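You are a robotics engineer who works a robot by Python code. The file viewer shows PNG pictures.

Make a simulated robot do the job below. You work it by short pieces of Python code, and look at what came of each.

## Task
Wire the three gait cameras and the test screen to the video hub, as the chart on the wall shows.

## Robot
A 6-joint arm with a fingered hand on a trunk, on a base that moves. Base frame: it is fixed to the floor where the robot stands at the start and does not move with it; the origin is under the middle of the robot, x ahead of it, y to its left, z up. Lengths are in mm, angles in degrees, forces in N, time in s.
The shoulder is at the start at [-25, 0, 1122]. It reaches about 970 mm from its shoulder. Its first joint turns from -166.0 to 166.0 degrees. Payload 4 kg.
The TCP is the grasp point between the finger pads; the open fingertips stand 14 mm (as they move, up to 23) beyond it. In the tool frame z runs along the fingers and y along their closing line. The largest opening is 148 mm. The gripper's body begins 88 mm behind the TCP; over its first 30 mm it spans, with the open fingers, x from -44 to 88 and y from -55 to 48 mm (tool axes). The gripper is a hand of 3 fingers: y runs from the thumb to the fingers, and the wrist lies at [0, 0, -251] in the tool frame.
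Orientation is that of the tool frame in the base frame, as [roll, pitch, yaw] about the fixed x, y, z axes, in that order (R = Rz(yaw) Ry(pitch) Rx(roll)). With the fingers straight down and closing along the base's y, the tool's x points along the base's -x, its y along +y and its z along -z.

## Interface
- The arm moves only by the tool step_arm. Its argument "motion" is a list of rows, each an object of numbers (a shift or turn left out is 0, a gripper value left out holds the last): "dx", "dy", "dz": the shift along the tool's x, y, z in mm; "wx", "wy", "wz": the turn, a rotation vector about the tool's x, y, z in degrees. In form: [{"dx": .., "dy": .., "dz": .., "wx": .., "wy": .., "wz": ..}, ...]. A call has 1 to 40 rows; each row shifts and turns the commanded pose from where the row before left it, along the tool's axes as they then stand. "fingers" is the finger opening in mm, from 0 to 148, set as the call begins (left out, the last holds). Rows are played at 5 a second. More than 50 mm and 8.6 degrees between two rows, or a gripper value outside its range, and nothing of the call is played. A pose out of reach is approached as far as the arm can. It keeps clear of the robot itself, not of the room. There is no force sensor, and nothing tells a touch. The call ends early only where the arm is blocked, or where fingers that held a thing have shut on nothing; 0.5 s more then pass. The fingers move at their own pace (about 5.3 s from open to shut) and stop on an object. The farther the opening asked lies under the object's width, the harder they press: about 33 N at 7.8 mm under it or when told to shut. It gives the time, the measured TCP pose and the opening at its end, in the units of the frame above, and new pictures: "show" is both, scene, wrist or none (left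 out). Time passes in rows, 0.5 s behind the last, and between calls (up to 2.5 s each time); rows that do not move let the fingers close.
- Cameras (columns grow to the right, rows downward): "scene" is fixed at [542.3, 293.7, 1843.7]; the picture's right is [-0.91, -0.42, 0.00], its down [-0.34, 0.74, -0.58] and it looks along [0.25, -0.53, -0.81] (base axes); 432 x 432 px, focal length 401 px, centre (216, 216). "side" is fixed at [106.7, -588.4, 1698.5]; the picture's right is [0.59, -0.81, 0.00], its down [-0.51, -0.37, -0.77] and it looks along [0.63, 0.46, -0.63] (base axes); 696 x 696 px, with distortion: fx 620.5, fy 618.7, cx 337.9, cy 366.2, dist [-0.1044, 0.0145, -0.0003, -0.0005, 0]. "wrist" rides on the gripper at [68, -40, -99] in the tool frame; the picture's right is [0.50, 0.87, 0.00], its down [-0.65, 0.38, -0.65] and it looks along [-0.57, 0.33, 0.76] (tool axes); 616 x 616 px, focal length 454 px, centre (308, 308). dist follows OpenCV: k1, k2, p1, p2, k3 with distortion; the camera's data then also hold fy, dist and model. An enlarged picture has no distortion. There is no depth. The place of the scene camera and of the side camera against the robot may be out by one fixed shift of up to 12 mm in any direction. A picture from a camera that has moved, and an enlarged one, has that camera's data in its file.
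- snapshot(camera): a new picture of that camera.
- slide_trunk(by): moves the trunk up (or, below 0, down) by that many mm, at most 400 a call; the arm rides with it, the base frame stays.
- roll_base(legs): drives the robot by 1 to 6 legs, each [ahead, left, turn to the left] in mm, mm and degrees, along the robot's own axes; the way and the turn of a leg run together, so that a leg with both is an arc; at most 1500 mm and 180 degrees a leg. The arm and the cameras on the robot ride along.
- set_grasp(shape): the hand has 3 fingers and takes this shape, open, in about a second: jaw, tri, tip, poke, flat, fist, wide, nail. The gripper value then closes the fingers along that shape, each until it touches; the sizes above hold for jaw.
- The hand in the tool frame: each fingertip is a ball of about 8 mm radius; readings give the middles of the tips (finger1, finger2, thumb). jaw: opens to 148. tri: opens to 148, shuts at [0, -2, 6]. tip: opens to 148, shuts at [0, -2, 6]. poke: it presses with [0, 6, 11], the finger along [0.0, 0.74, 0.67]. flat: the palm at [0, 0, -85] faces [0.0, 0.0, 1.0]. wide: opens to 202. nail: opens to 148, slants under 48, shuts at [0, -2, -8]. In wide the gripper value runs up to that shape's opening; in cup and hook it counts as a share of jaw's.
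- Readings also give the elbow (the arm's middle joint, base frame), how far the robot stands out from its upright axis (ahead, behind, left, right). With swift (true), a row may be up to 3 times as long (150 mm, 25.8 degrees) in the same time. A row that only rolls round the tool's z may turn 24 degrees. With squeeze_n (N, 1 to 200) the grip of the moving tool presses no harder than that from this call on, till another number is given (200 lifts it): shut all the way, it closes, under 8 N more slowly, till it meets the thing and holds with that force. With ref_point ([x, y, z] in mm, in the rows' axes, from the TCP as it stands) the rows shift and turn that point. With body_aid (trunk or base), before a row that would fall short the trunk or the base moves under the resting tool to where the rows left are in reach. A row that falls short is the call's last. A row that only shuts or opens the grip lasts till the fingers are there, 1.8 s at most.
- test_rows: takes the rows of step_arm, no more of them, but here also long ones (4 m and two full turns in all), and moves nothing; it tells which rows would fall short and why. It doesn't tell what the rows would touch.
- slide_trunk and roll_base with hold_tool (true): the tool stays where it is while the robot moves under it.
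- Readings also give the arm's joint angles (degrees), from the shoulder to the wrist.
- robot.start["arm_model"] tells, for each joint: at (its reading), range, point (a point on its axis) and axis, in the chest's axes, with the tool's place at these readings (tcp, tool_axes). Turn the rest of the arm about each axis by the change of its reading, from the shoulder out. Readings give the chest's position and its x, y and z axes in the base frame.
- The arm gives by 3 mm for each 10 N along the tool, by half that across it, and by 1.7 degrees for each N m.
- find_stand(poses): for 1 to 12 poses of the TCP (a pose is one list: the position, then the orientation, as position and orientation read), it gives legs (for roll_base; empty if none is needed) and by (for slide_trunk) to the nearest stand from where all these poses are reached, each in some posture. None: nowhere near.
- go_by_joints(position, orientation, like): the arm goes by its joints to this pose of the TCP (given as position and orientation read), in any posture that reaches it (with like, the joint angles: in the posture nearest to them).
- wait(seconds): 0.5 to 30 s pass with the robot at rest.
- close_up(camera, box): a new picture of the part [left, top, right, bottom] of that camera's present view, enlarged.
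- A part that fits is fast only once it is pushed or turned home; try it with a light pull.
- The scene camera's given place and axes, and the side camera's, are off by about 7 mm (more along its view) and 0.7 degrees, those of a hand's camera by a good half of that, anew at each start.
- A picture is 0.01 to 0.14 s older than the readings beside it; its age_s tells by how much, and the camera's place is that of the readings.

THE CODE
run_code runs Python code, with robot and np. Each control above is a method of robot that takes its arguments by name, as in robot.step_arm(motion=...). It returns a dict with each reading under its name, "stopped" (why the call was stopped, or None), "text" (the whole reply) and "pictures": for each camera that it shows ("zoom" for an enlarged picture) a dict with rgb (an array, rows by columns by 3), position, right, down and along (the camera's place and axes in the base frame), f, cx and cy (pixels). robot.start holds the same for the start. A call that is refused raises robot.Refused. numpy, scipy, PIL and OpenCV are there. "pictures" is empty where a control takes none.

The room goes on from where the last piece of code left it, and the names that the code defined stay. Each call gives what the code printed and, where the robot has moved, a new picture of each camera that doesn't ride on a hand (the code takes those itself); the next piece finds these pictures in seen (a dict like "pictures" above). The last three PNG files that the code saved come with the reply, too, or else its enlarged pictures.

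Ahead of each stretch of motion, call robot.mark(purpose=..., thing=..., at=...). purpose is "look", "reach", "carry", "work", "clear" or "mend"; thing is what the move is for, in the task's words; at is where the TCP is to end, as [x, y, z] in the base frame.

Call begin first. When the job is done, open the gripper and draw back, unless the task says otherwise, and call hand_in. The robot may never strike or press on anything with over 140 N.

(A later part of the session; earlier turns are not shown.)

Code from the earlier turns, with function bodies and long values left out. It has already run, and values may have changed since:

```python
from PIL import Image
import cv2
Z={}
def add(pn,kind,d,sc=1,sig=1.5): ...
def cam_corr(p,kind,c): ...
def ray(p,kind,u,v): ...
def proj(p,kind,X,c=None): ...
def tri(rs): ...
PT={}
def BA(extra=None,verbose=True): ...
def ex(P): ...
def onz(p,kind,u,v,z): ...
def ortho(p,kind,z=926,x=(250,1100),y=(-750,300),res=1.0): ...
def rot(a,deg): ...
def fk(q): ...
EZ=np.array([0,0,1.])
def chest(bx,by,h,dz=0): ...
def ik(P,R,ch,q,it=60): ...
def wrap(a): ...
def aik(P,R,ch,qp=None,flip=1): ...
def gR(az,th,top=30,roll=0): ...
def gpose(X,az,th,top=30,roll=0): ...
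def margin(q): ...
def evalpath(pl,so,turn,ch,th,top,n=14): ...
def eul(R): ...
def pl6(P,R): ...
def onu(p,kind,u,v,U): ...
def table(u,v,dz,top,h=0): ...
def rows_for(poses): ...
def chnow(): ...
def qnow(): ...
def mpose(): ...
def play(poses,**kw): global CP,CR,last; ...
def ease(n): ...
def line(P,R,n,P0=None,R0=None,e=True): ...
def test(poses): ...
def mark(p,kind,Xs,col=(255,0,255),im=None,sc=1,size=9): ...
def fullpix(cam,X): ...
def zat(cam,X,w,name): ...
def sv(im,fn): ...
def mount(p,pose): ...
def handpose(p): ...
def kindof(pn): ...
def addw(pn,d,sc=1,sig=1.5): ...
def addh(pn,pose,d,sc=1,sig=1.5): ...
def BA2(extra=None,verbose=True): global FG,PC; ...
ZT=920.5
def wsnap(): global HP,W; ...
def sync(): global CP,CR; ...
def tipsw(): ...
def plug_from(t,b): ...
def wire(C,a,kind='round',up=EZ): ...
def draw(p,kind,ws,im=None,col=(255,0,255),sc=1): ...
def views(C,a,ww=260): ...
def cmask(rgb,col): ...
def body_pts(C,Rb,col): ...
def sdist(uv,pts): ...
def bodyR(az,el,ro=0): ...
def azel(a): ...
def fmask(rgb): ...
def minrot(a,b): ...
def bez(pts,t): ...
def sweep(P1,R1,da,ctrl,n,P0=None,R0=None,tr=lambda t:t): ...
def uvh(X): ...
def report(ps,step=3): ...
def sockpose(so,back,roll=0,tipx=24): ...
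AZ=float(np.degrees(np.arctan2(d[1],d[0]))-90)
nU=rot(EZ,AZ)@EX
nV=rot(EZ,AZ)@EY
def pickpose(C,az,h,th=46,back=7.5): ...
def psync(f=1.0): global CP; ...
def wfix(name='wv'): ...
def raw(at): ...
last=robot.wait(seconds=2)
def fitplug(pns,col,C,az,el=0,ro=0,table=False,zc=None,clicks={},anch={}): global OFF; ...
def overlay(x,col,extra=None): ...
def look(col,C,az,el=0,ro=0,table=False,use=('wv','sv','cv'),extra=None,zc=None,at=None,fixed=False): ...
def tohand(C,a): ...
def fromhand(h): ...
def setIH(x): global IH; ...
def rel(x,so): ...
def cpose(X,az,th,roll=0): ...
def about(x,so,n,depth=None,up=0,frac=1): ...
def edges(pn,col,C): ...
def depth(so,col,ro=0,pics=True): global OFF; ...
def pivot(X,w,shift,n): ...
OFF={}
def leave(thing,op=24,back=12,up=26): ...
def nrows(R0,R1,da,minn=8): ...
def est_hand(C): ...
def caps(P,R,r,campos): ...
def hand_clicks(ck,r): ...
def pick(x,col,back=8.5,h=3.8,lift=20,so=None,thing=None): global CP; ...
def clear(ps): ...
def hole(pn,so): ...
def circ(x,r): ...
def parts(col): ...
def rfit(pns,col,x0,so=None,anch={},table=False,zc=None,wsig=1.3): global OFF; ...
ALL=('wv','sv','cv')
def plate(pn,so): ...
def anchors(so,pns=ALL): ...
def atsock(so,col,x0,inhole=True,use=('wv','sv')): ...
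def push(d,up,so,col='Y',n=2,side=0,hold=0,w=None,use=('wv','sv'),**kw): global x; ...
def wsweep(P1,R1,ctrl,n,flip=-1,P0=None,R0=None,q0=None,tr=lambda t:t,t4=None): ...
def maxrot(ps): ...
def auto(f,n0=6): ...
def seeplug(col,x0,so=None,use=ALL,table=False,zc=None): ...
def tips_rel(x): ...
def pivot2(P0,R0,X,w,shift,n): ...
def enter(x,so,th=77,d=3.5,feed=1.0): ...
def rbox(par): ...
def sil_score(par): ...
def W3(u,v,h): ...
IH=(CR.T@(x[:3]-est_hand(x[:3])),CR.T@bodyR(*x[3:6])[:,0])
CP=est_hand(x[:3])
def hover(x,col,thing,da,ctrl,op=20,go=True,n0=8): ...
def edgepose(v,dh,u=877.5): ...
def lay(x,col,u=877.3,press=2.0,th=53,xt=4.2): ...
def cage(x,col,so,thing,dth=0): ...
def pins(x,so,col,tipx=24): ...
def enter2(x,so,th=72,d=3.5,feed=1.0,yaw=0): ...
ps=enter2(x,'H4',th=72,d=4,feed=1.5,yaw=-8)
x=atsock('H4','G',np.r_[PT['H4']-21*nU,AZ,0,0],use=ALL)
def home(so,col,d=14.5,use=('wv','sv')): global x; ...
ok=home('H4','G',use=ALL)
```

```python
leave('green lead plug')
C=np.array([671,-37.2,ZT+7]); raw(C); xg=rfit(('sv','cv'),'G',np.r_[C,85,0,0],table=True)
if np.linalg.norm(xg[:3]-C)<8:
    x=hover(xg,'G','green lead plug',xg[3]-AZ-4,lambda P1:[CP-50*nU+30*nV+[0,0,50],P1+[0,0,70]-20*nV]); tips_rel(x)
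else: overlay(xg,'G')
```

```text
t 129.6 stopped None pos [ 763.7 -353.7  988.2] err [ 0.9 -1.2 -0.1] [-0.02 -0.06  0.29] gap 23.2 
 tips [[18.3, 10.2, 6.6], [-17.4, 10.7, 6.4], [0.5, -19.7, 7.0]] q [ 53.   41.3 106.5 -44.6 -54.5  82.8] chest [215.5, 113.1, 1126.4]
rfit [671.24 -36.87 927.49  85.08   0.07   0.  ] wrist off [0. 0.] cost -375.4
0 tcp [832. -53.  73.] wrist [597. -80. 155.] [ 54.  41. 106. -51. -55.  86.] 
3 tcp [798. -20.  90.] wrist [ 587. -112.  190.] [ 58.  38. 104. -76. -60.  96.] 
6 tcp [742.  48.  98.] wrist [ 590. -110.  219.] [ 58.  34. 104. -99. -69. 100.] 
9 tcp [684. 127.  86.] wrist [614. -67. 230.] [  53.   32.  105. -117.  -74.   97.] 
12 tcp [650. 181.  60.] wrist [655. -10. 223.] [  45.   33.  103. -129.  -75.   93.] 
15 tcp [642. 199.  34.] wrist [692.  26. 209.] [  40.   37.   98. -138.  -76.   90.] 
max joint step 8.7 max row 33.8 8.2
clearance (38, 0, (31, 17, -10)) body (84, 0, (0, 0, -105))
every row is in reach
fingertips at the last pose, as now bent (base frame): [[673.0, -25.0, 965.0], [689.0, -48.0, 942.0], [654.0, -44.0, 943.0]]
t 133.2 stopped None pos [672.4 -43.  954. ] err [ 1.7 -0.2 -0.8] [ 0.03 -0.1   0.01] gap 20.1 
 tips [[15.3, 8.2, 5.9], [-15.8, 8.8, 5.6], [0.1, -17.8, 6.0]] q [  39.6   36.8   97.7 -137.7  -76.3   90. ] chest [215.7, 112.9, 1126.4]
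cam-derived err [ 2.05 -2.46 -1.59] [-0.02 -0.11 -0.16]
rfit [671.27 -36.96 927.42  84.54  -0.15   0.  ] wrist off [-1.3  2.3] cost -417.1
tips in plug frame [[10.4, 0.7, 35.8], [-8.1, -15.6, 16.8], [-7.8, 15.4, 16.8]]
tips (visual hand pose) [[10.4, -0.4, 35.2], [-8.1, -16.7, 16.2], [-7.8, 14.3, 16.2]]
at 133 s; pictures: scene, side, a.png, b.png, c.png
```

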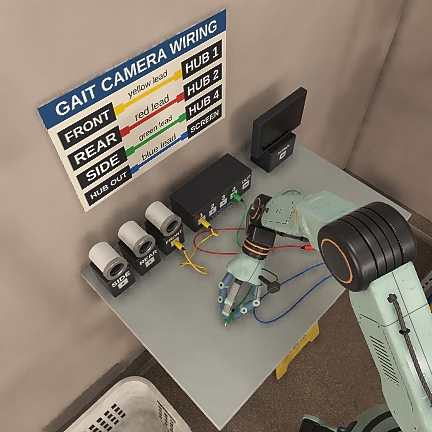

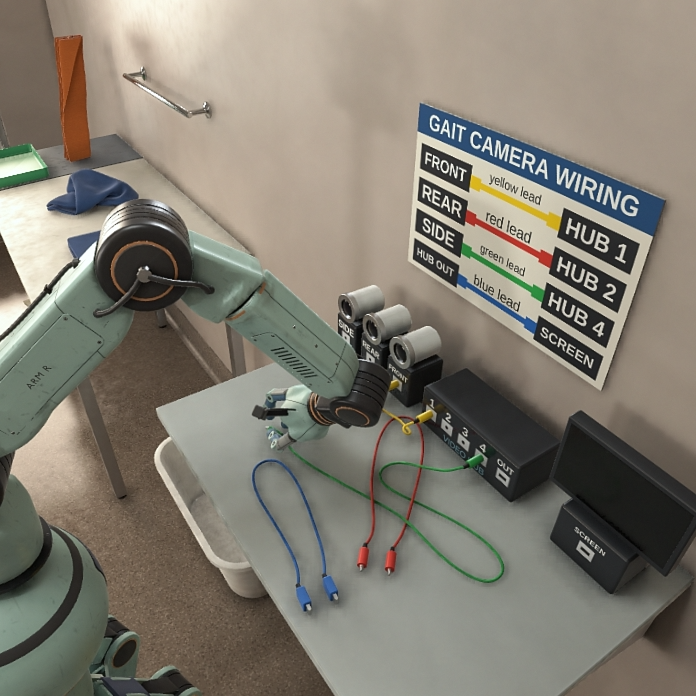

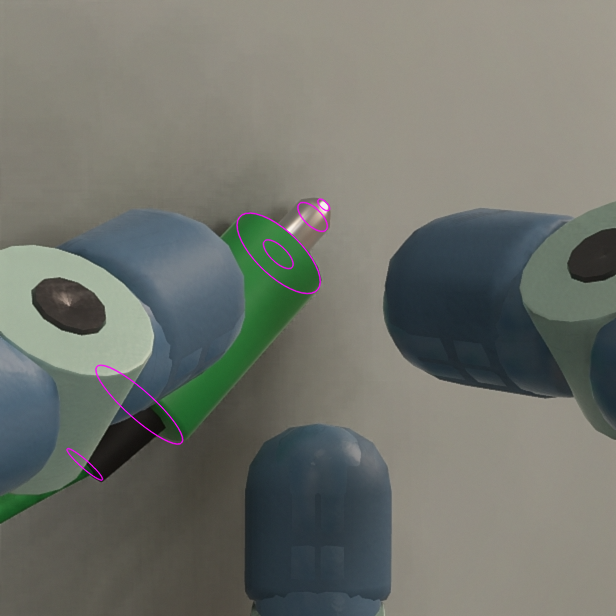

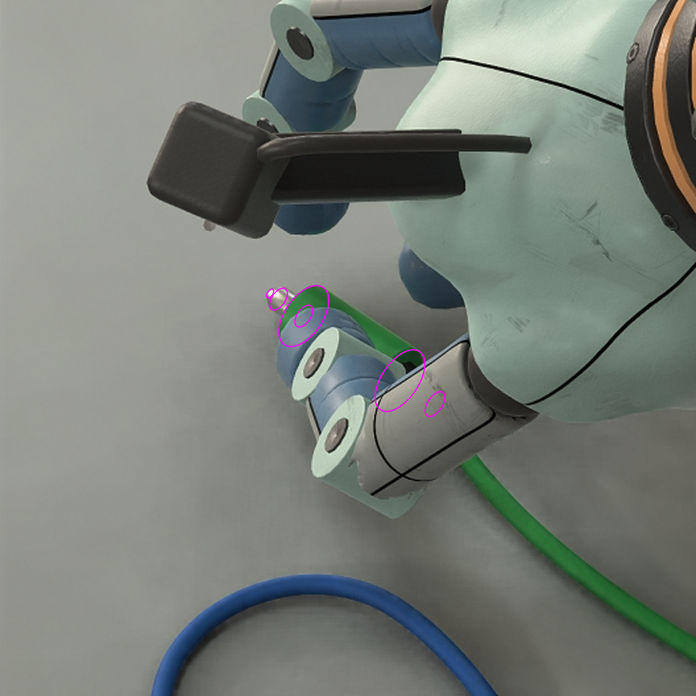

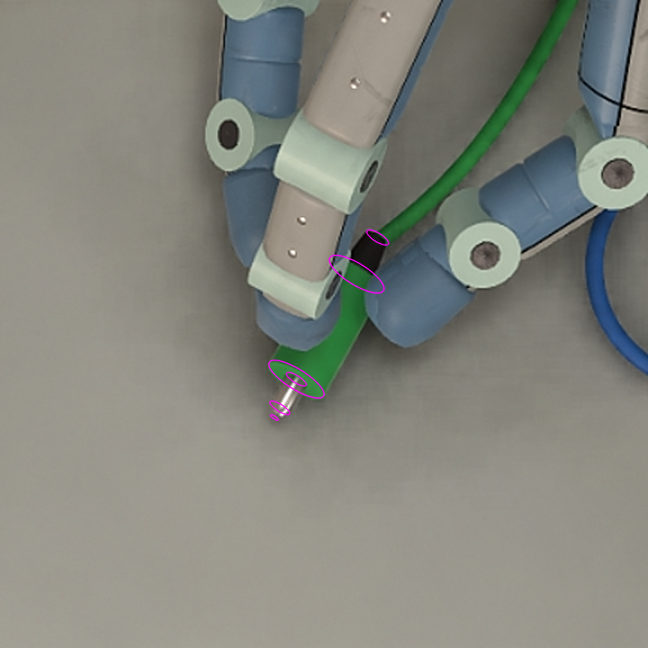

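```python
x=pick(x,'G',back=5.5,so='SIDE',thing='green lead plug'); a1=np.array(Image.open('a.png'))
x=seeplug('G',x); tips_rel(x); setIH(x); sv(a1,'c.png')
```

```text
t 134.5 stopped None pos [670.1 -43.  937.7] err [-0.8 -2.1  3.1] [0.23 0.13 0.01] gap 20.2 
 tips [[15.3, 8.2, 5.9], [-14.4, 10.0, 5.5], [-0.2, -14.6, 5.1]] q [  39.6   38.2   98.6 -137.1  -74.6   89. ] chest [214.9, 112.3, 1125.7]
t 135.4 stopped None pos [668.9 -42.  936.6] err [-2.  -1.1  2.7] [0.23 0.13 0.01] gap 16.2 
 tips [[8.2, 5.5, 3.1], [-11.6, 10.5, 4.7], [0.1, -11.8, 3.5]] q [  39.6   38.3   98.6 -137.1  -74.6   88.9] chest [214.9, 112.1, 1125.7]
t 136.4 stopped None pos [671.4 -41.3 954.5] err [ 0.5 -0.4  0.6] [ 0.02  0.09 -0.13] gap 15.0 
 tips [[8.4, 4.7, 3.5], [-12.6, 9.6, 4.7], [-0.4, -13.9, 5.5]] q [  39.6   36.3   98.7 -137.3  -75.8   90.1] chest [215.6, 113.0, 1126.5]
cam-derived err [-0.77 -0.59 -0.26] [-0.08 -0.08 -0.05]
fit [672.26 -34.29 944.09  79.89 -19.12   0.  ] sd [ 0.3  0.2  0.5  1.   1.  15. ] off [-0.5  0.9  0.1 -0.1  0.1  0.1] [('wrist', 23, 33), ('side', 22, 28), ('scene', 27, 36)]
tips in plug frame [[-2.4, 1.1, 14.3], [-6.7, -14.5, -0.1], [-8.5, 11.9, -2.2]]
IH [-2.5 -0.6 11.6] [0.324 0.276 0.905]
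rfit [671.96 -35.61 943.39  83.91   0.45   0.  ] wrist off [-0.9  0.7] cost -500.7
tips in plug frame [[4.0, 0.7, 15.0], [-6.0, -14.1, 2.9], [-6.6, 12.3, 1.5]]
tips (visual hand pose) [[4.4, 1.4, 15.0], [-5.6, -13.5, 2.9], [-6.1, 13.0, 1.5]]
IH [-3.6 -1.4 11.1] [0.601 0.36  0.714]
at 136 s; pictures: scene, side, a.png, b.png, c.png
```

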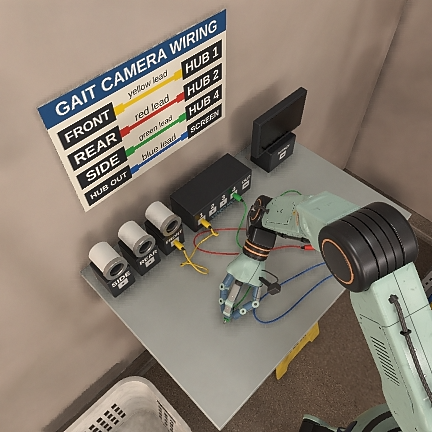

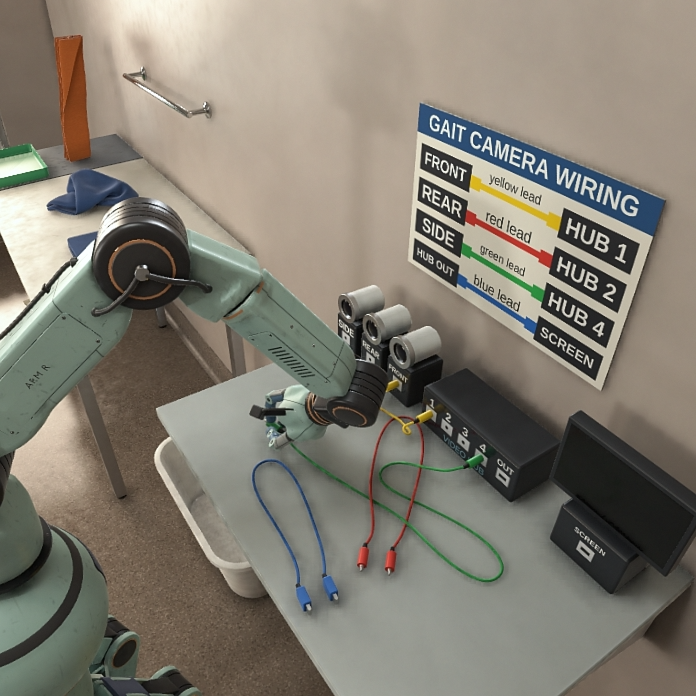

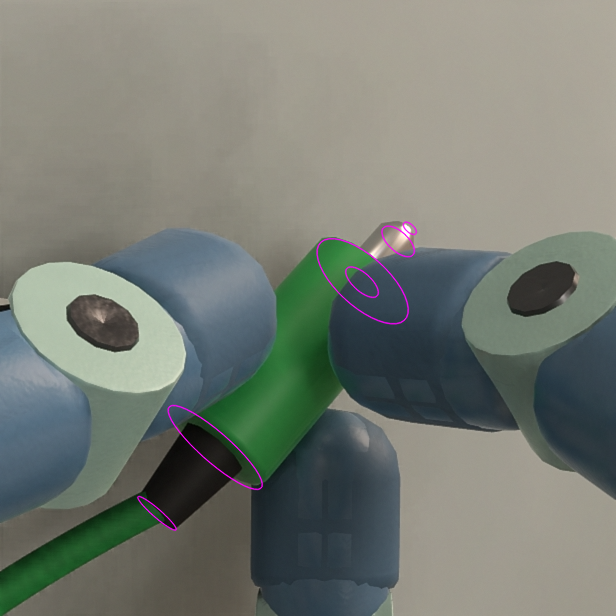

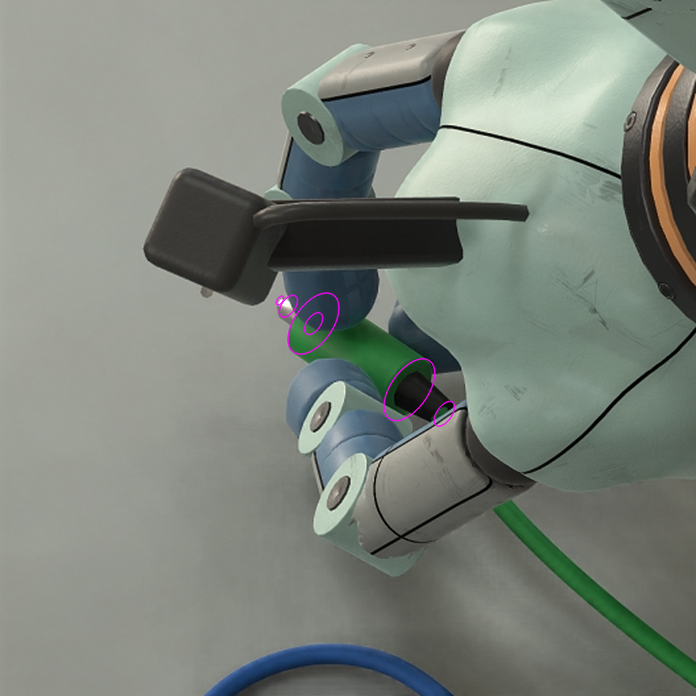

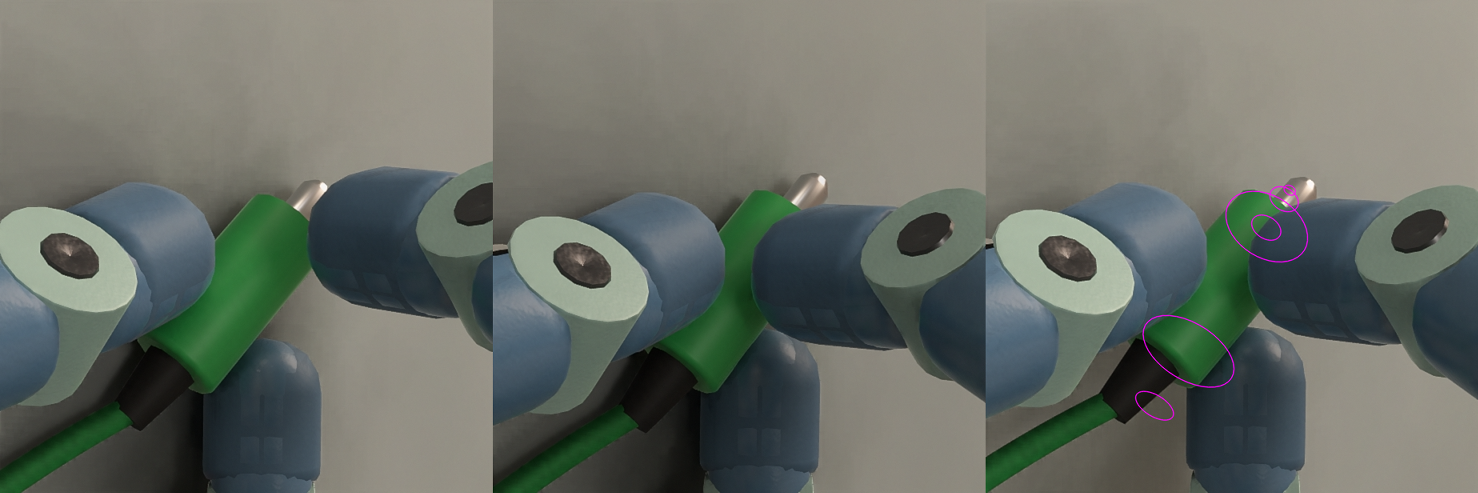

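```python
P1,R1,az=edgepose(68,7,u=875.5)
ps=auto(lambda n: sweep(P1,R1,AZ-az,[W3(680,190,125),W3(770,72,150)],n),18); report(ps); clear(ps)
for P,R in ps[-8:]: print(uvh(P+R@IH[0]).round(0),end=' ')
if test(ps) and clear(ps)>8:
    play(ps); wsnap(); C,a=fromhand(IH); x=seeplug('G',np.r_[C,azel(a),0]); print(uvh(x[:3])); tips_rel(x)
```

```text
0 tcp [645. 200.  42.] wrist [683.  23. 216.] [  40.   35.  100. -136.  -75.   92.] 
3 tcp [666. 187.  75.] wrist [657.   7. 250.] [  43.   30.  103. -129.  -71.   99.] 
6 tcp [702. 157. 107.] wrist [633.  -9. 282.] [  47.   25.  106. -120.  -65.  109.] 
9 tcp [750. 119. 125.] wrist [624. -10. 300.] [  47.   22.  107. -111.  -53.  121.] 
12 tcp [802.  87. 127.] wrist [640.  11. 302.] [  44.   23.  106. -103.  -38.  132.] 
15 tcp [849.  71. 117.] wrist [671.  45. 292.] [ 39.  25. 102. -97. -22. 142.] 
17 tcp [870.  68. 109.] wrist [691.  67. 284.] [ 36.  27.  99. -97. -14. 150.] 
max joint step 5.5 max row 21.7 7.3
clearance (20, 17, (-31, 17, -10)) body (52, 17, (0, 0, -105))
[772. 110. 117.] [790.  98. 117.] [807.  89. 116.] [824.  81. 114.] [840.  75. 110.] [854.  71. 106.] [866.  69. 102.] [876.  68.  98.] every row is in reach
fingertips at the last pose, as now bent (base frame): [[846.0, -250.0, 1034.0], [831.0, -260.0, 1021.0], [840.0, -235.0, 1021.0]]
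clearance (20, 17, (-31, 17, -10)) body (52, 17, (0, 0, -105))
t 140.3 stopped None pos [ 837.7 -246.1 1030.1] err [0.2 0.2 1.1] [0.08 0.02 0.12] gap 14.2 
 tips [[8.4, 4.7, 3.5], [-12.9, 8.5, 6.1], [0.3, -13.1, 5.8]] q [ 36.1  27.3  99.2 -97.7 -14.6 150.2] chest [215.8, 113.0, 1126.5]
cam-derived err [ 0.36 -0.1  -0.07] [ 0.07 -0.12  0.14]
rfit [ 840.27 -249.21 1019.83  -20.42    2.26    0.  ] wrist off [ 0.2 -1.7] cost -313.5
tips in plug frame [[6.1, 2.0, 13.4], [-4.1, -12.0, 0.1], [-3.9, 13.3, 0.8]]
[873.90182592  66.7282726   99.33474554]
tips (visual hand pose) [[5.0, 1.1, 13.8], [-5.2, -12.8, 0.6], [-5.0, 12.5, 1.2]]
at 140 s; pictures: scene, side, a.png, b.png, c.png
```

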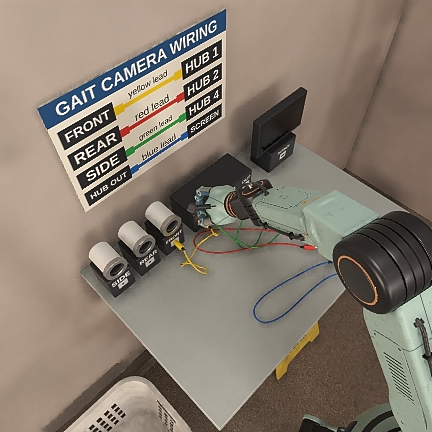

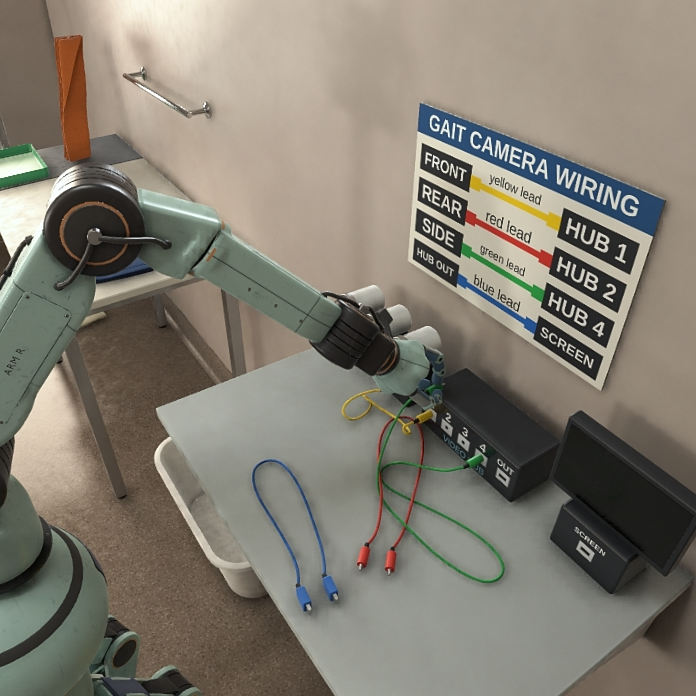

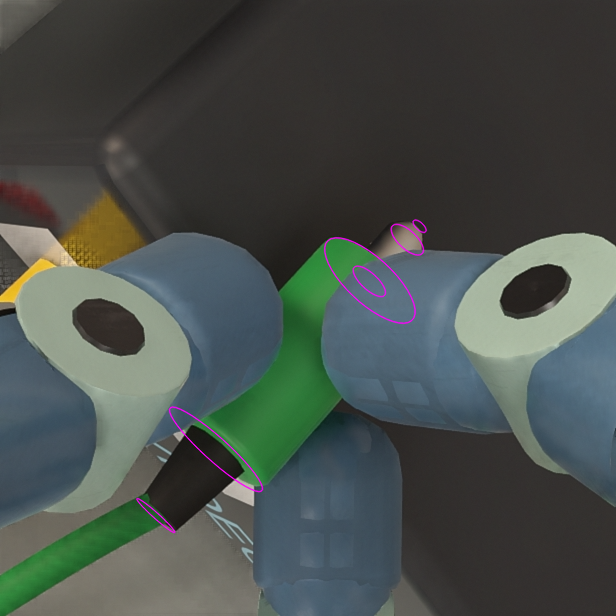

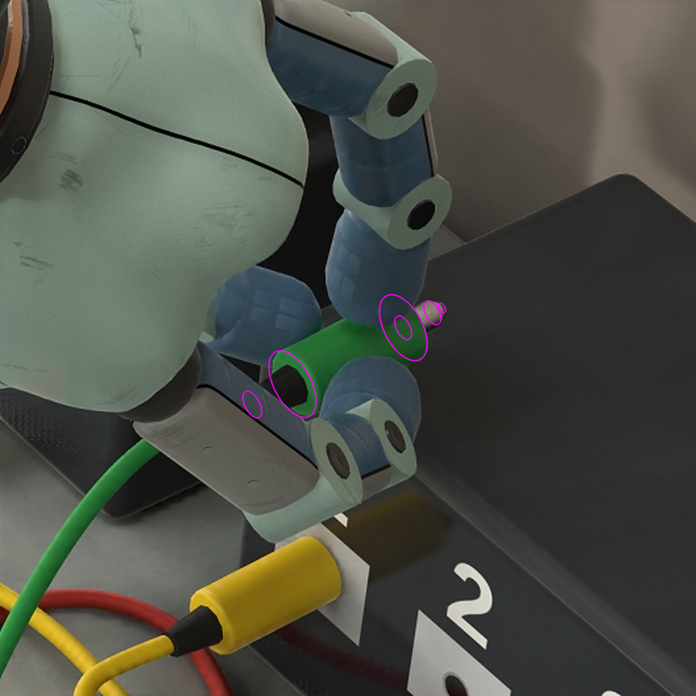

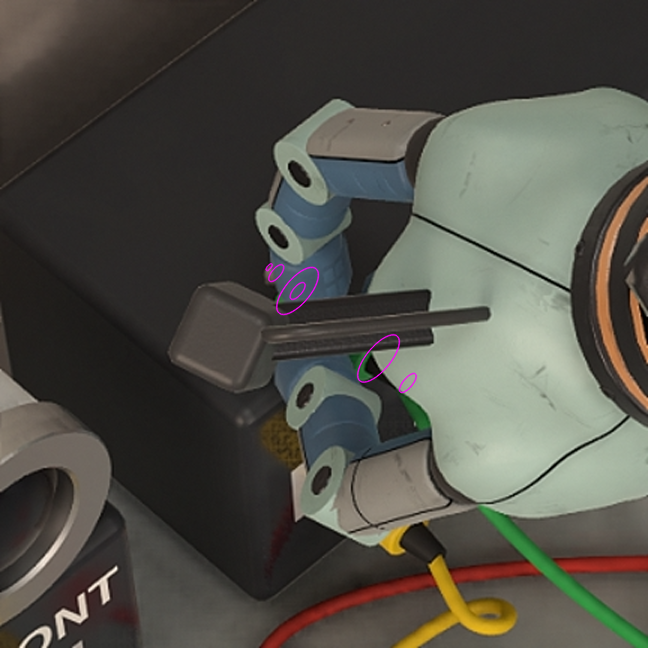

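```python
x[:3]=0.3*x[:3]+0.7*fromhand(IH)[0]
x=lay(x,'G',u=875.3,xt=6.5,th=52.5)
```

```text
IH [-3.8 -1.1 10.5] [0.629 0.366 0.686]
t 141.2 stopped None pos [ 837.2 -246.3 1022.1] err [-0.5  0.1  2.5] [-0.04 -0.13  0.2 ] gap 14.4 
 tips [[8.4, 4.7, 3.5], [-12.9, 8.5, 6.1], [0.3, -13.1, 5.8]] q [ 36.1  28.1  99.6 -92.9 -14.4 145.2] chest [215.5, 113.0, 1126.5]
sink [-1.72131937  0.         -5.87213147]
t 142.2 stopped None pos [ 834.3 -246.  1015.1] err [-1.8 -0.3  1.3] [ 0.03 -0.15 -0.2 ] gap 22.3 
 tips [[14.2, 8.9, 3.8], [-15.0, 10.5, 5.7], [0.0, -16.5, 5.2]] q [ 36.4  28.5 105.2 -51.5 -19.7 103.9] chest [215.6, 113.1, 1126.5]
cam-derived err [-1.39 -0.09  1.34] [-0.   -0.18 -0.27]
rfit [ 840.98 -249.91 1011.05  -18.89   -0.17    0.  ] wrist off [ 0.3 -0.9] cost -892.1
tips in plug frame [[7.2, 1.5, 13.7], [-6.5, -14.2, -6.9], [-6.5, 16.7, -7.0]]
[874.81867021  66.3314736   90.55353871]
tips (visual hand pose) [[5.3, 0.2, 14.6], [-8.4, -15.5, -6.0], [-8.4, 15.4, -6.1]]
at 142 s; pictures: scene, side, b.png, c.png, a.png
```

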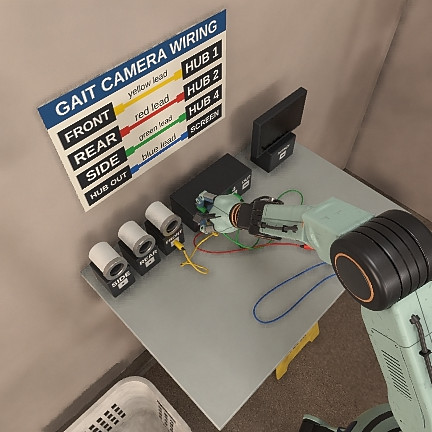

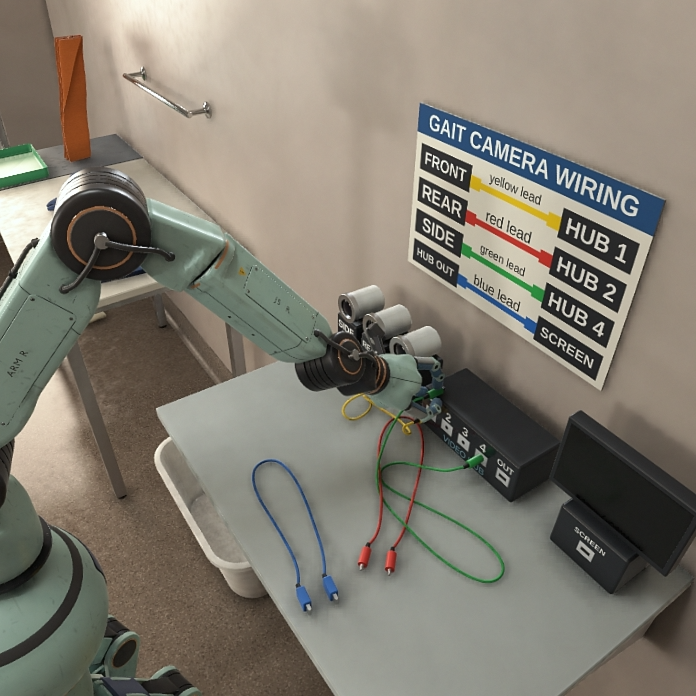

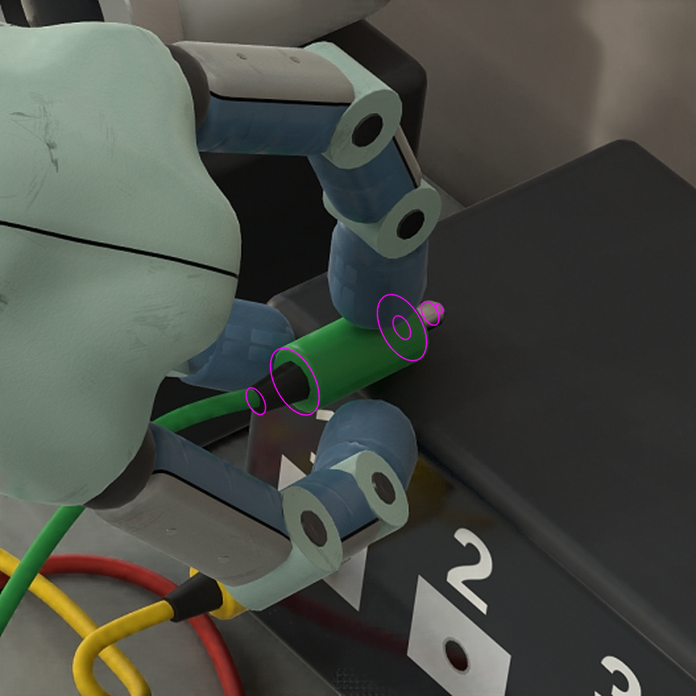

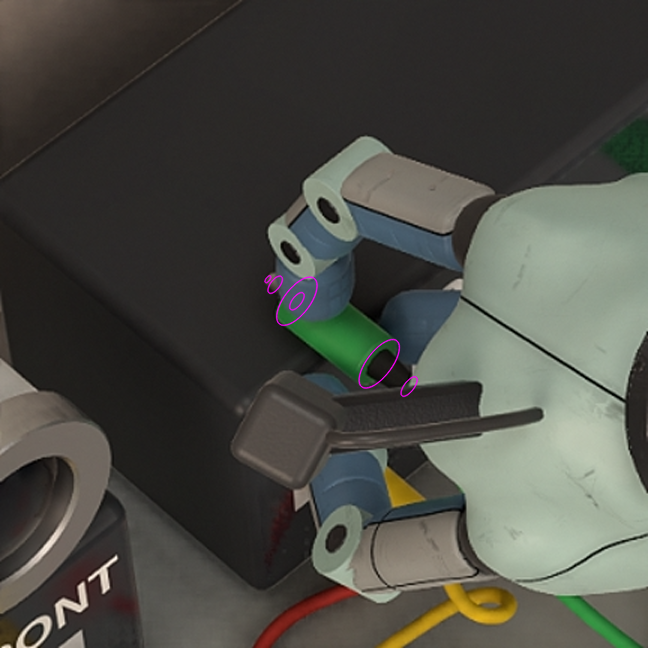

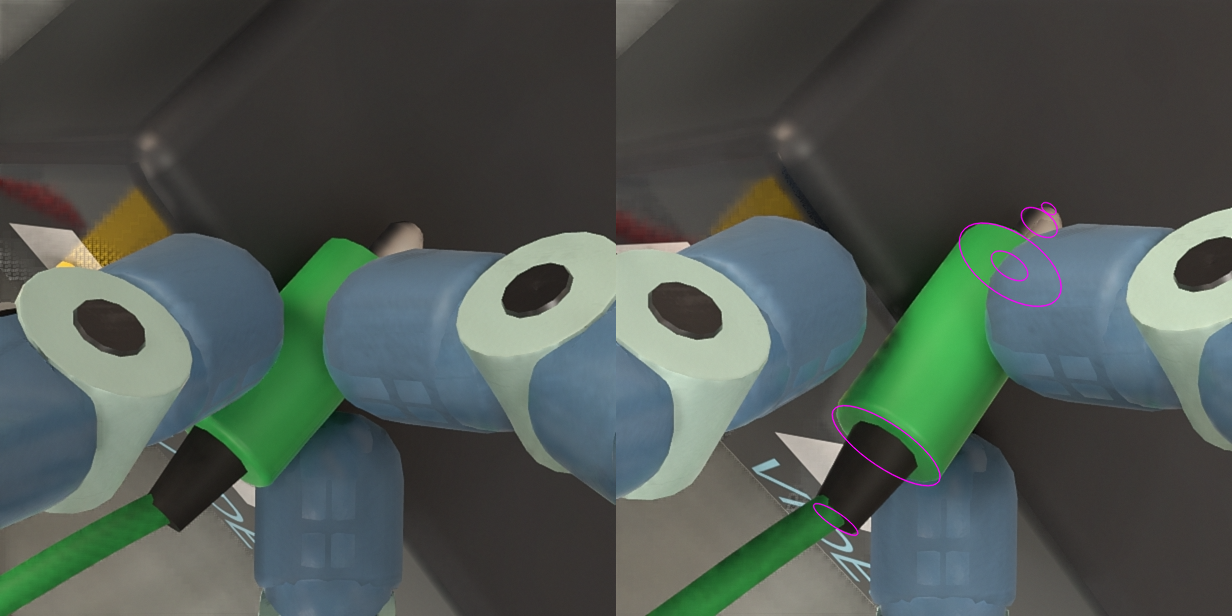

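```python
x=cage(x,'G','SIDE','green lead plug',3)
```

```text
t 143.2 stopped None pos [ 834.2 -245.5 1013.8] err [-2.1  0.3  0.7] [-0.13  0.01 -0.37] gap 17.8 
 tips [[14.0, 8.7, 5.2], [-12.9, 6.9, 5.6], [-0.2, -13.9, 5.1]] q [ 36.4  28.9 107.  -42.1 -23.3  94.3] chest [215.5, 113.1, 1126.5]
cam-derived err [-3.25 -1.06  1.29] [-0.18  0.03 -0.22]
rfit [ 841.81 -249.5  1010.99  -18.49   -0.27    0.  ] wrist off [1.1 1.1] cost -871.8
tips in plug frame [[7.2, 0.8, 12.8], [-6.5, -10.7, -7.5], [-5.8, 13.7, -6.7]]
tips (visual hand pose) [[4.9, -0.1, 13.0], [-8.8, -11.6, -7.2], [-8.1, 12.8, -6.5]]
IH [0.9 2.3 6.5] [0.503 0.254 0.826]
t 144.0 stopped None pos [ 827.9 -244.3 1023.2] err [-2.8 -0.6  1.1] [-0.21  0.19 -0.27] gap 17.7 
 tips [[13.5, 7.0, 5.5], [-12.9, 6.9, 5.6], [0.3, -12.3, 4.4]] q [ 36.7  27.3 108.  -43.6 -22.9  95.8] chest [215.6, 113.0, 1126.5]
cam-derived err [-1.43  0.64  2.11] [-0.22  0.08 -0.23]
rfit [ 837.32 -247.19 1019.46  -17.16   -8.75    0.  ] wrist off [ 0.6 -0.8] cost -827.3
tips in plug frame [[3.9, 1.4, 12.8], [-6.6, -11.0, -8.0], [-5.7, 12.2, -5.7]]
[870.42716621  67.5634518   98.9618659 ]
tips (visual hand pose) [[1.9, 0.8, 13.3], [-8.7, -11.6, -7.4], [-7.7, 11.5, -5.1]]
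IH [1.3 1.9 7.6] [0.403 0.17  0.899]
at 144 s; pictures: scene, side, b.png, c.png, a.png
```

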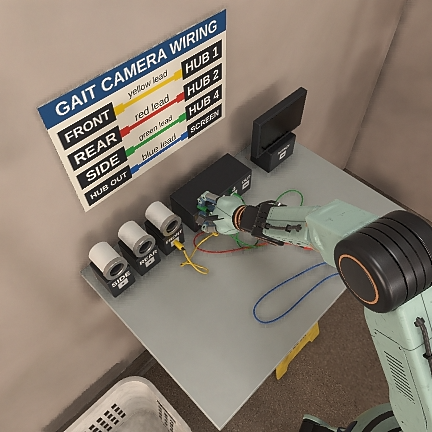

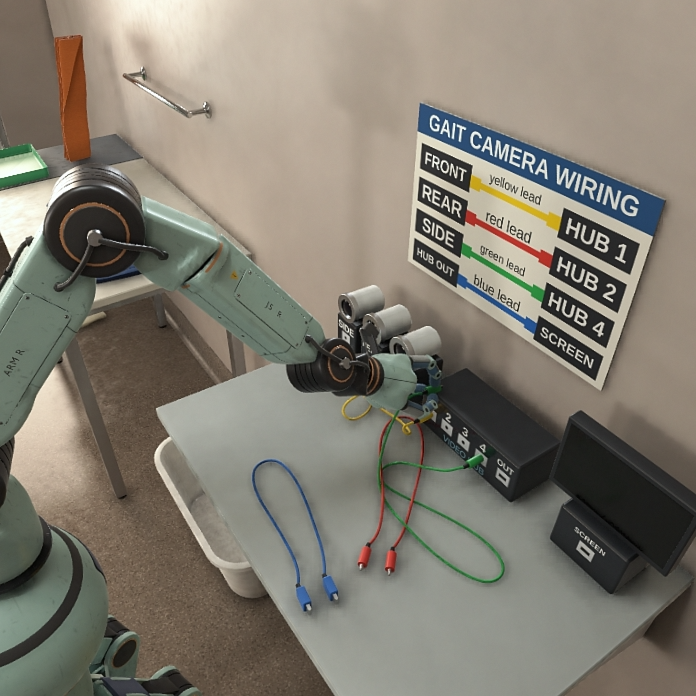

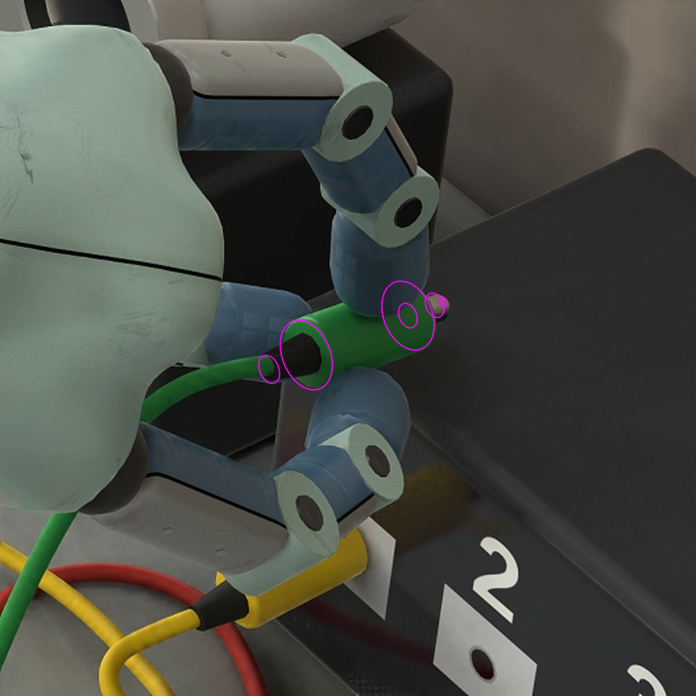

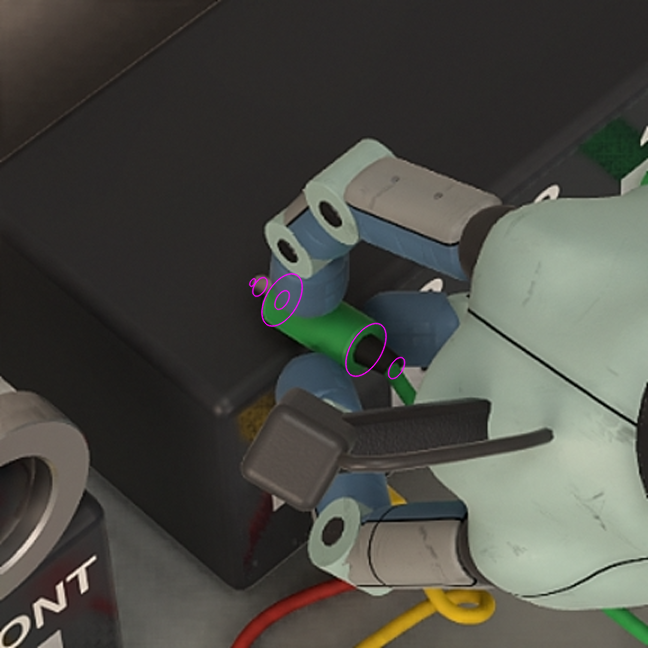

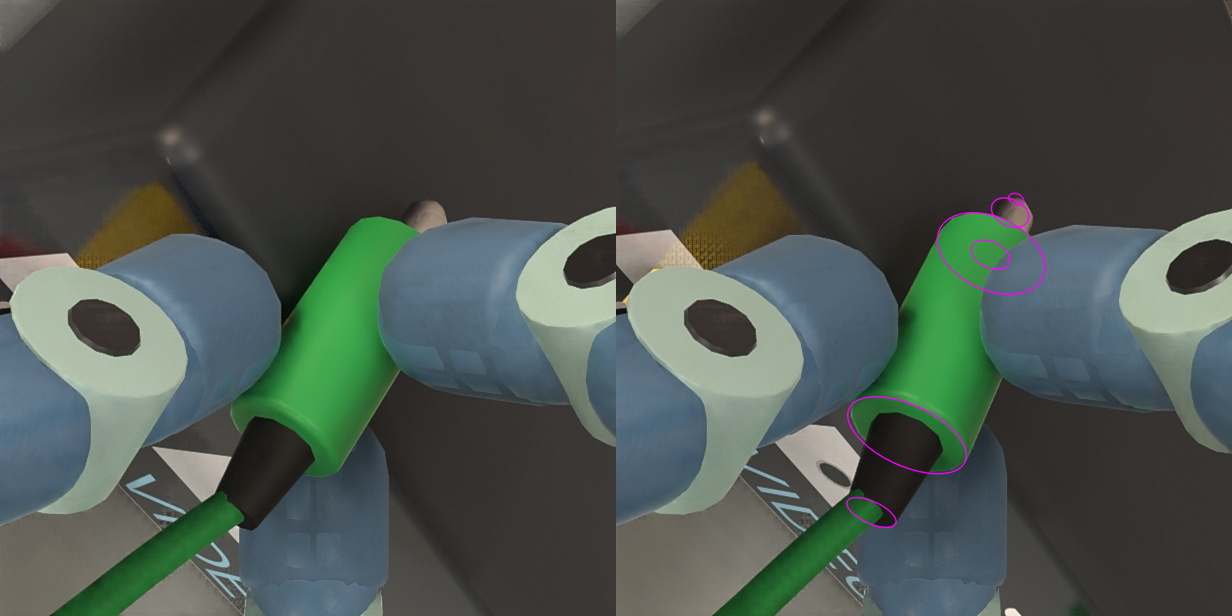

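```python
P1,R1,az=sockpose('SIDE',4)
ps=sweep(P1,R1,AZ-az,[W3(715,85,125),W3(690,345,70)],17)
report(ps); c=clear(ps)
for P,R in ps: print(uvh(P+R@IH[0]+24*R@IH[1]).round(0),end=' ')
if test(ps) and c>8:
    play(ps); wsnap(); C,a=fromhand(IH); x=atsock('SIDE','G',np.r_[C,azel(a),0],inhole=False,use=ALL); tips_rel(x); sv(np.array(Image.open('a.png')),'c.png'); pins(x,'SIDE','G')
```

```text
0 tcp [848.  71. 104.] wrist [641.  69. 245.] [ 37.  26. 111. -41. -25.  93.] 
3 tcp [793. 100. 107.] wrist [582. 100. 243.] [ 35.  19. 124. -29. -30.  82.] 
6 tcp [749. 169.  99.] wrist [534. 172. 229.] [ 25.  15. 135.  -7. -37.  67.] 
9 tcp [741. 254.  81.] wrist [522. 260. 203.] [ 10.  19. 136.  16. -43.  56.] 
12 tcp [774. 317.  60.] wrist [551. 326. 175.] [  1.  26. 128.  28. -46.  51.] 
15 tcp [826. 338.  45.] wrist [601. 349. 155.] [  0.  33. 117.  31. -44.  48.] 
16 tcp [841. 338.  42.] wrist [615. 349. 151.] [  1.  35. 114.  31. -43.  47.] 
max joint step 8.2 max row 30.0 0.7
clearance (19, 16, (31, 17, -10)) body (70, 16, (0, 0, -105))
[879.  72.  98.] [862.  77. 100.] [843.  86. 101.] [824. 100. 102.] [807. 119. 101.] [792. 142.  99.] [780. 169.  95.] [773. 197.  90.] [771. 226.  84.] [773. 254.  77.] [780. 279.  71.] [791. 300.  64.] [806. 316.  57.] [822. 327.  52.] [840. 334.  47.] [857. 336.  43.] [872. 336.  40.] every row is in reach
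fingertips at the last pose, as now bent (base frame): [[916.0, 11.0, 973.0], [901.0, 3.0, 953.0], [912.0, 24.0, 954.0]]
t 147.9 stopped None pos [906.2  13.3 963.2] err [ 0.4 -2.6  1. ] [0.01 0.18 0.25] gap 16.4 
 tips [[13.5, 7.0, 5.5], [-12.9, 5.5, 5.0], [0.3, -12.3, 4.4]] q [  1.1  34.5 113.9  30.5 -42.7  47.3] chest [215.6, 113.0, 1126.5]
cam-derived err [-0.06 -3.09  0.44] [-0.15  0.11  0.17]
rfit [914.99   9.13 960.82 -21.13  -2.92   0.  ] wrist off [0. 0.] cost -453.3
tip rel socket (u,v,h) [-0.72 -1.71 -1.11] daz -0.2 el -2.9
tips in plug frame [[-0.1, 3.0, 12.7], [-10.2, -8.2, -9.0], [-8.7, 13.7, -6.2]]
tips (visual hand pose) [[0.9, 0.8, 13.9], [-9.3, -10.4, -7.8], [-7.8, 11.5, -5.1]]
at 148 s; pictures: scene, side, b.png, c.png, a.png
```

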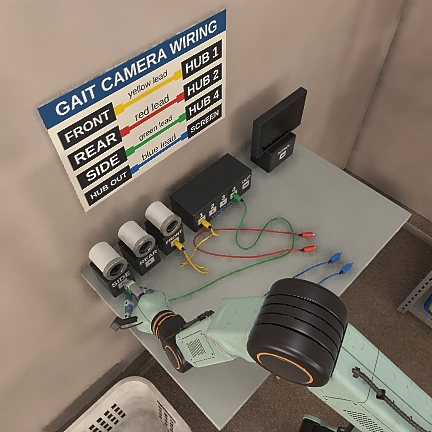

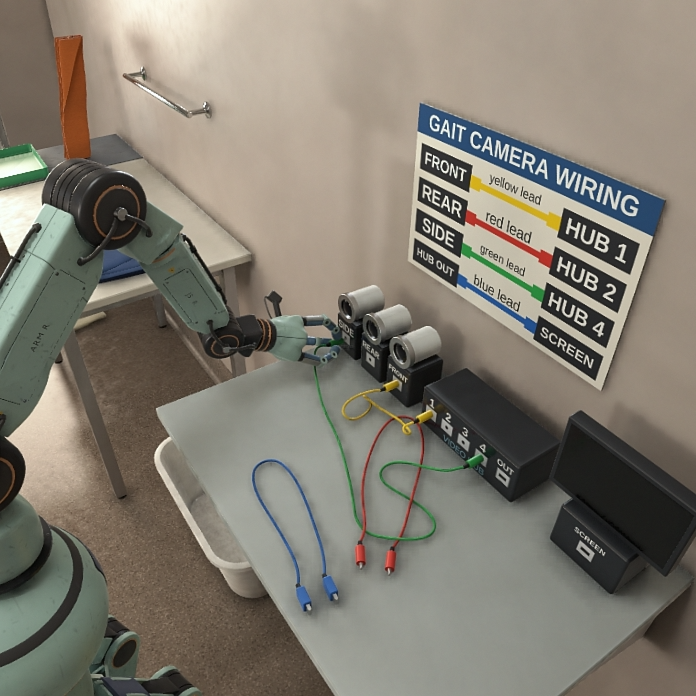

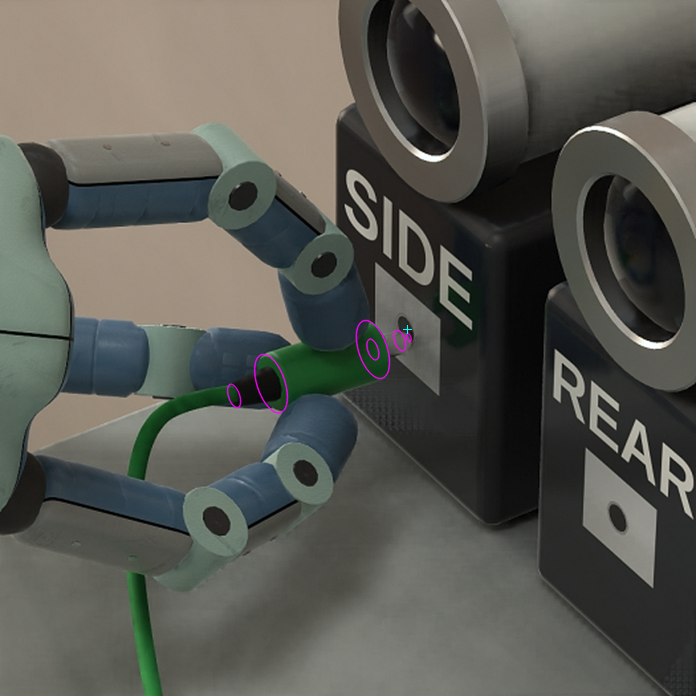

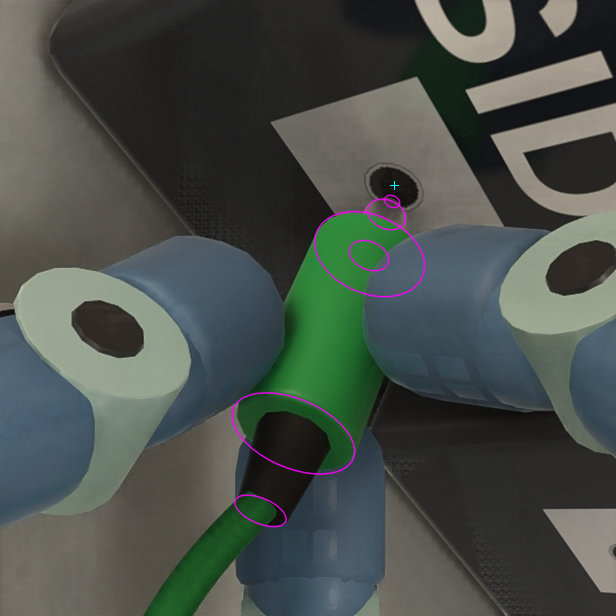

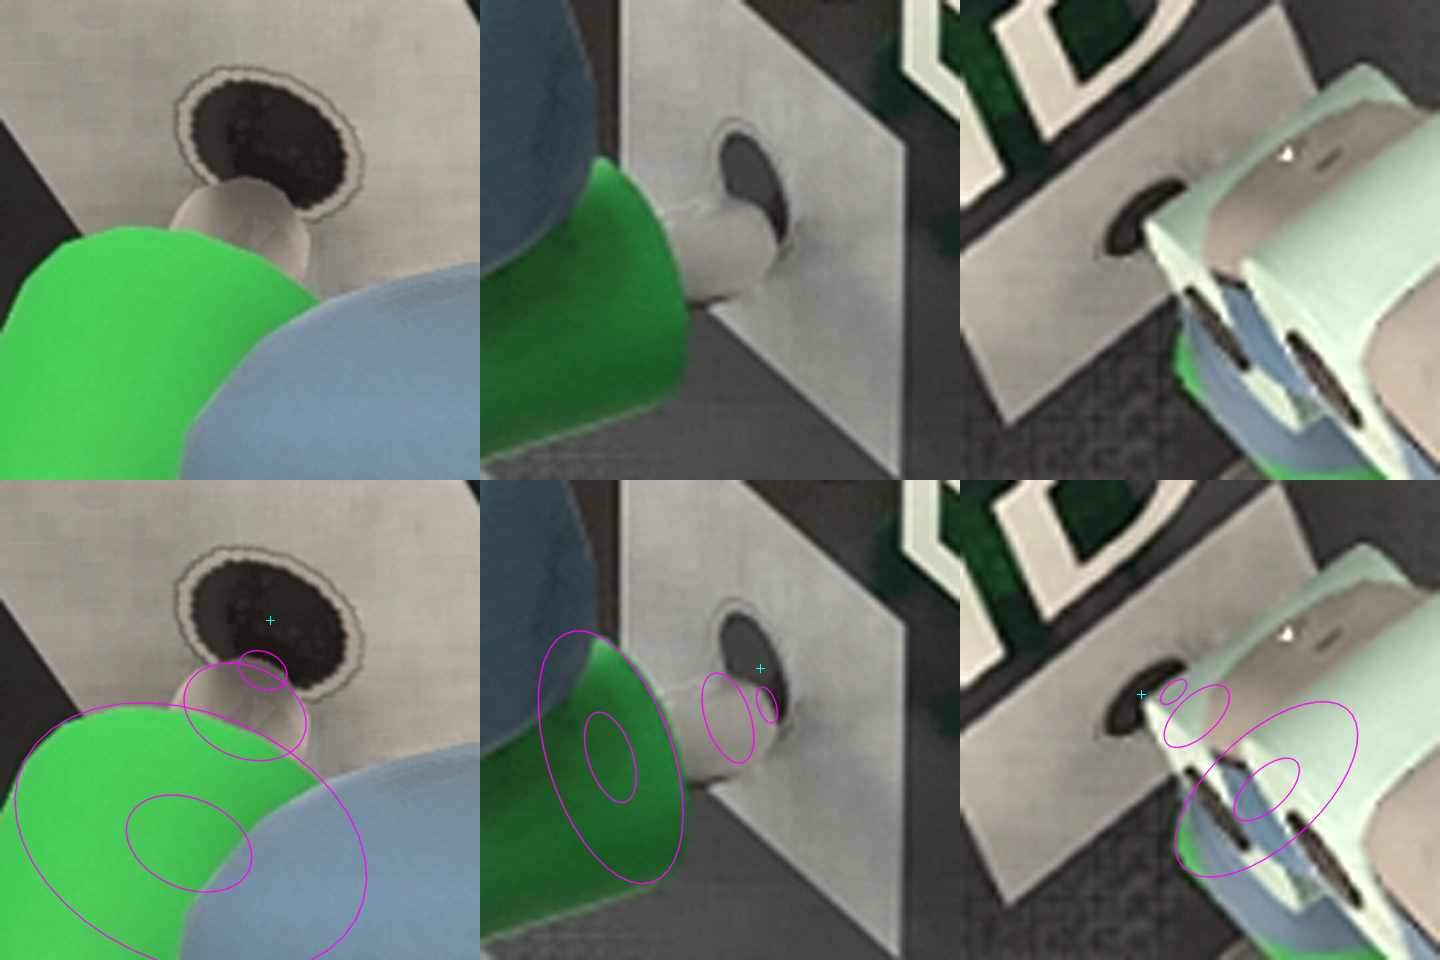

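```python
x[:3]+=-0.15*nV+[0,0,-0.25]; rel(x,'SIDE'); setIH(x)
robot.mark(purpose='work',thing='green lead plug into SIDE camera',at=[float(v) for v in CP+12*nU])
ps=enter2(x,'SIDE',th=75,d=3.3,feed=0.7); report(ps)
play(ps); wsnap()
x=atsock('SIDE','G',np.r_[PT['SIDE']-21*nU,AZ,0,0]); tips_rel(x)
```

```text
tip rel socket (u,v,h) [-0.72 -1.86 -1.36] daz -0.2 el -2.9
IH [ 1.6  3.9 10.7] [0.36  0.151 0.921]
0 tcp [840. 339.  41.] wrist [612. 350. 145.] [  1.  35. 114.  30. -45.  48.] 
3 tcp [845. 339.  41.] wrist [613. 350. 139.] [  1.  36. 114.  29. -47.  49.] 
5 tcp [845. 339.  41.] wrist [602. 350. 106.] [  0.  40. 115.  26. -59.  53.] 
max joint step 6.1 max row 2.1 3.9
t 149.6 stopped None pos [909.3  14.3 962.8] err [-0.8 -1.8  1.3] [-0.08 -0.22 -0.18] gap 16.4 
 tips [[13.5, 7.0, 5.5], [-12.9, 5.5, 5.0], [0.3, -12.3, 4.4]] q [  0.2  40.  115.   26.3 -59.4  53.1] chest [215.6, 113.0, 1126.5]
cam-derived err [-2.65 -2.02  1.25] [-0.13 -0.13 -0.14]
rfit [917.66  10.1  961.39 -20.62  -0.71   0.  ] wrist off [0. 0.] cost -597.7
tip rel socket (u,v,h) [1.46 0.35 0.39] daz 0.3 el -0.7
tips in plug frame [[-0.0, 2.9, 13.4], [-6.9, -8.3, -9.6], [-5.8, 13.7, -6.6]]
tips (visual hand pose) [[-0.7, 1.1, 14.5], [-7.6, -10.1, -8.4], [-6.4, 11.8, -5.5]]
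at 150 s; pictures: scene, side, a.png, b.png, c.png
```

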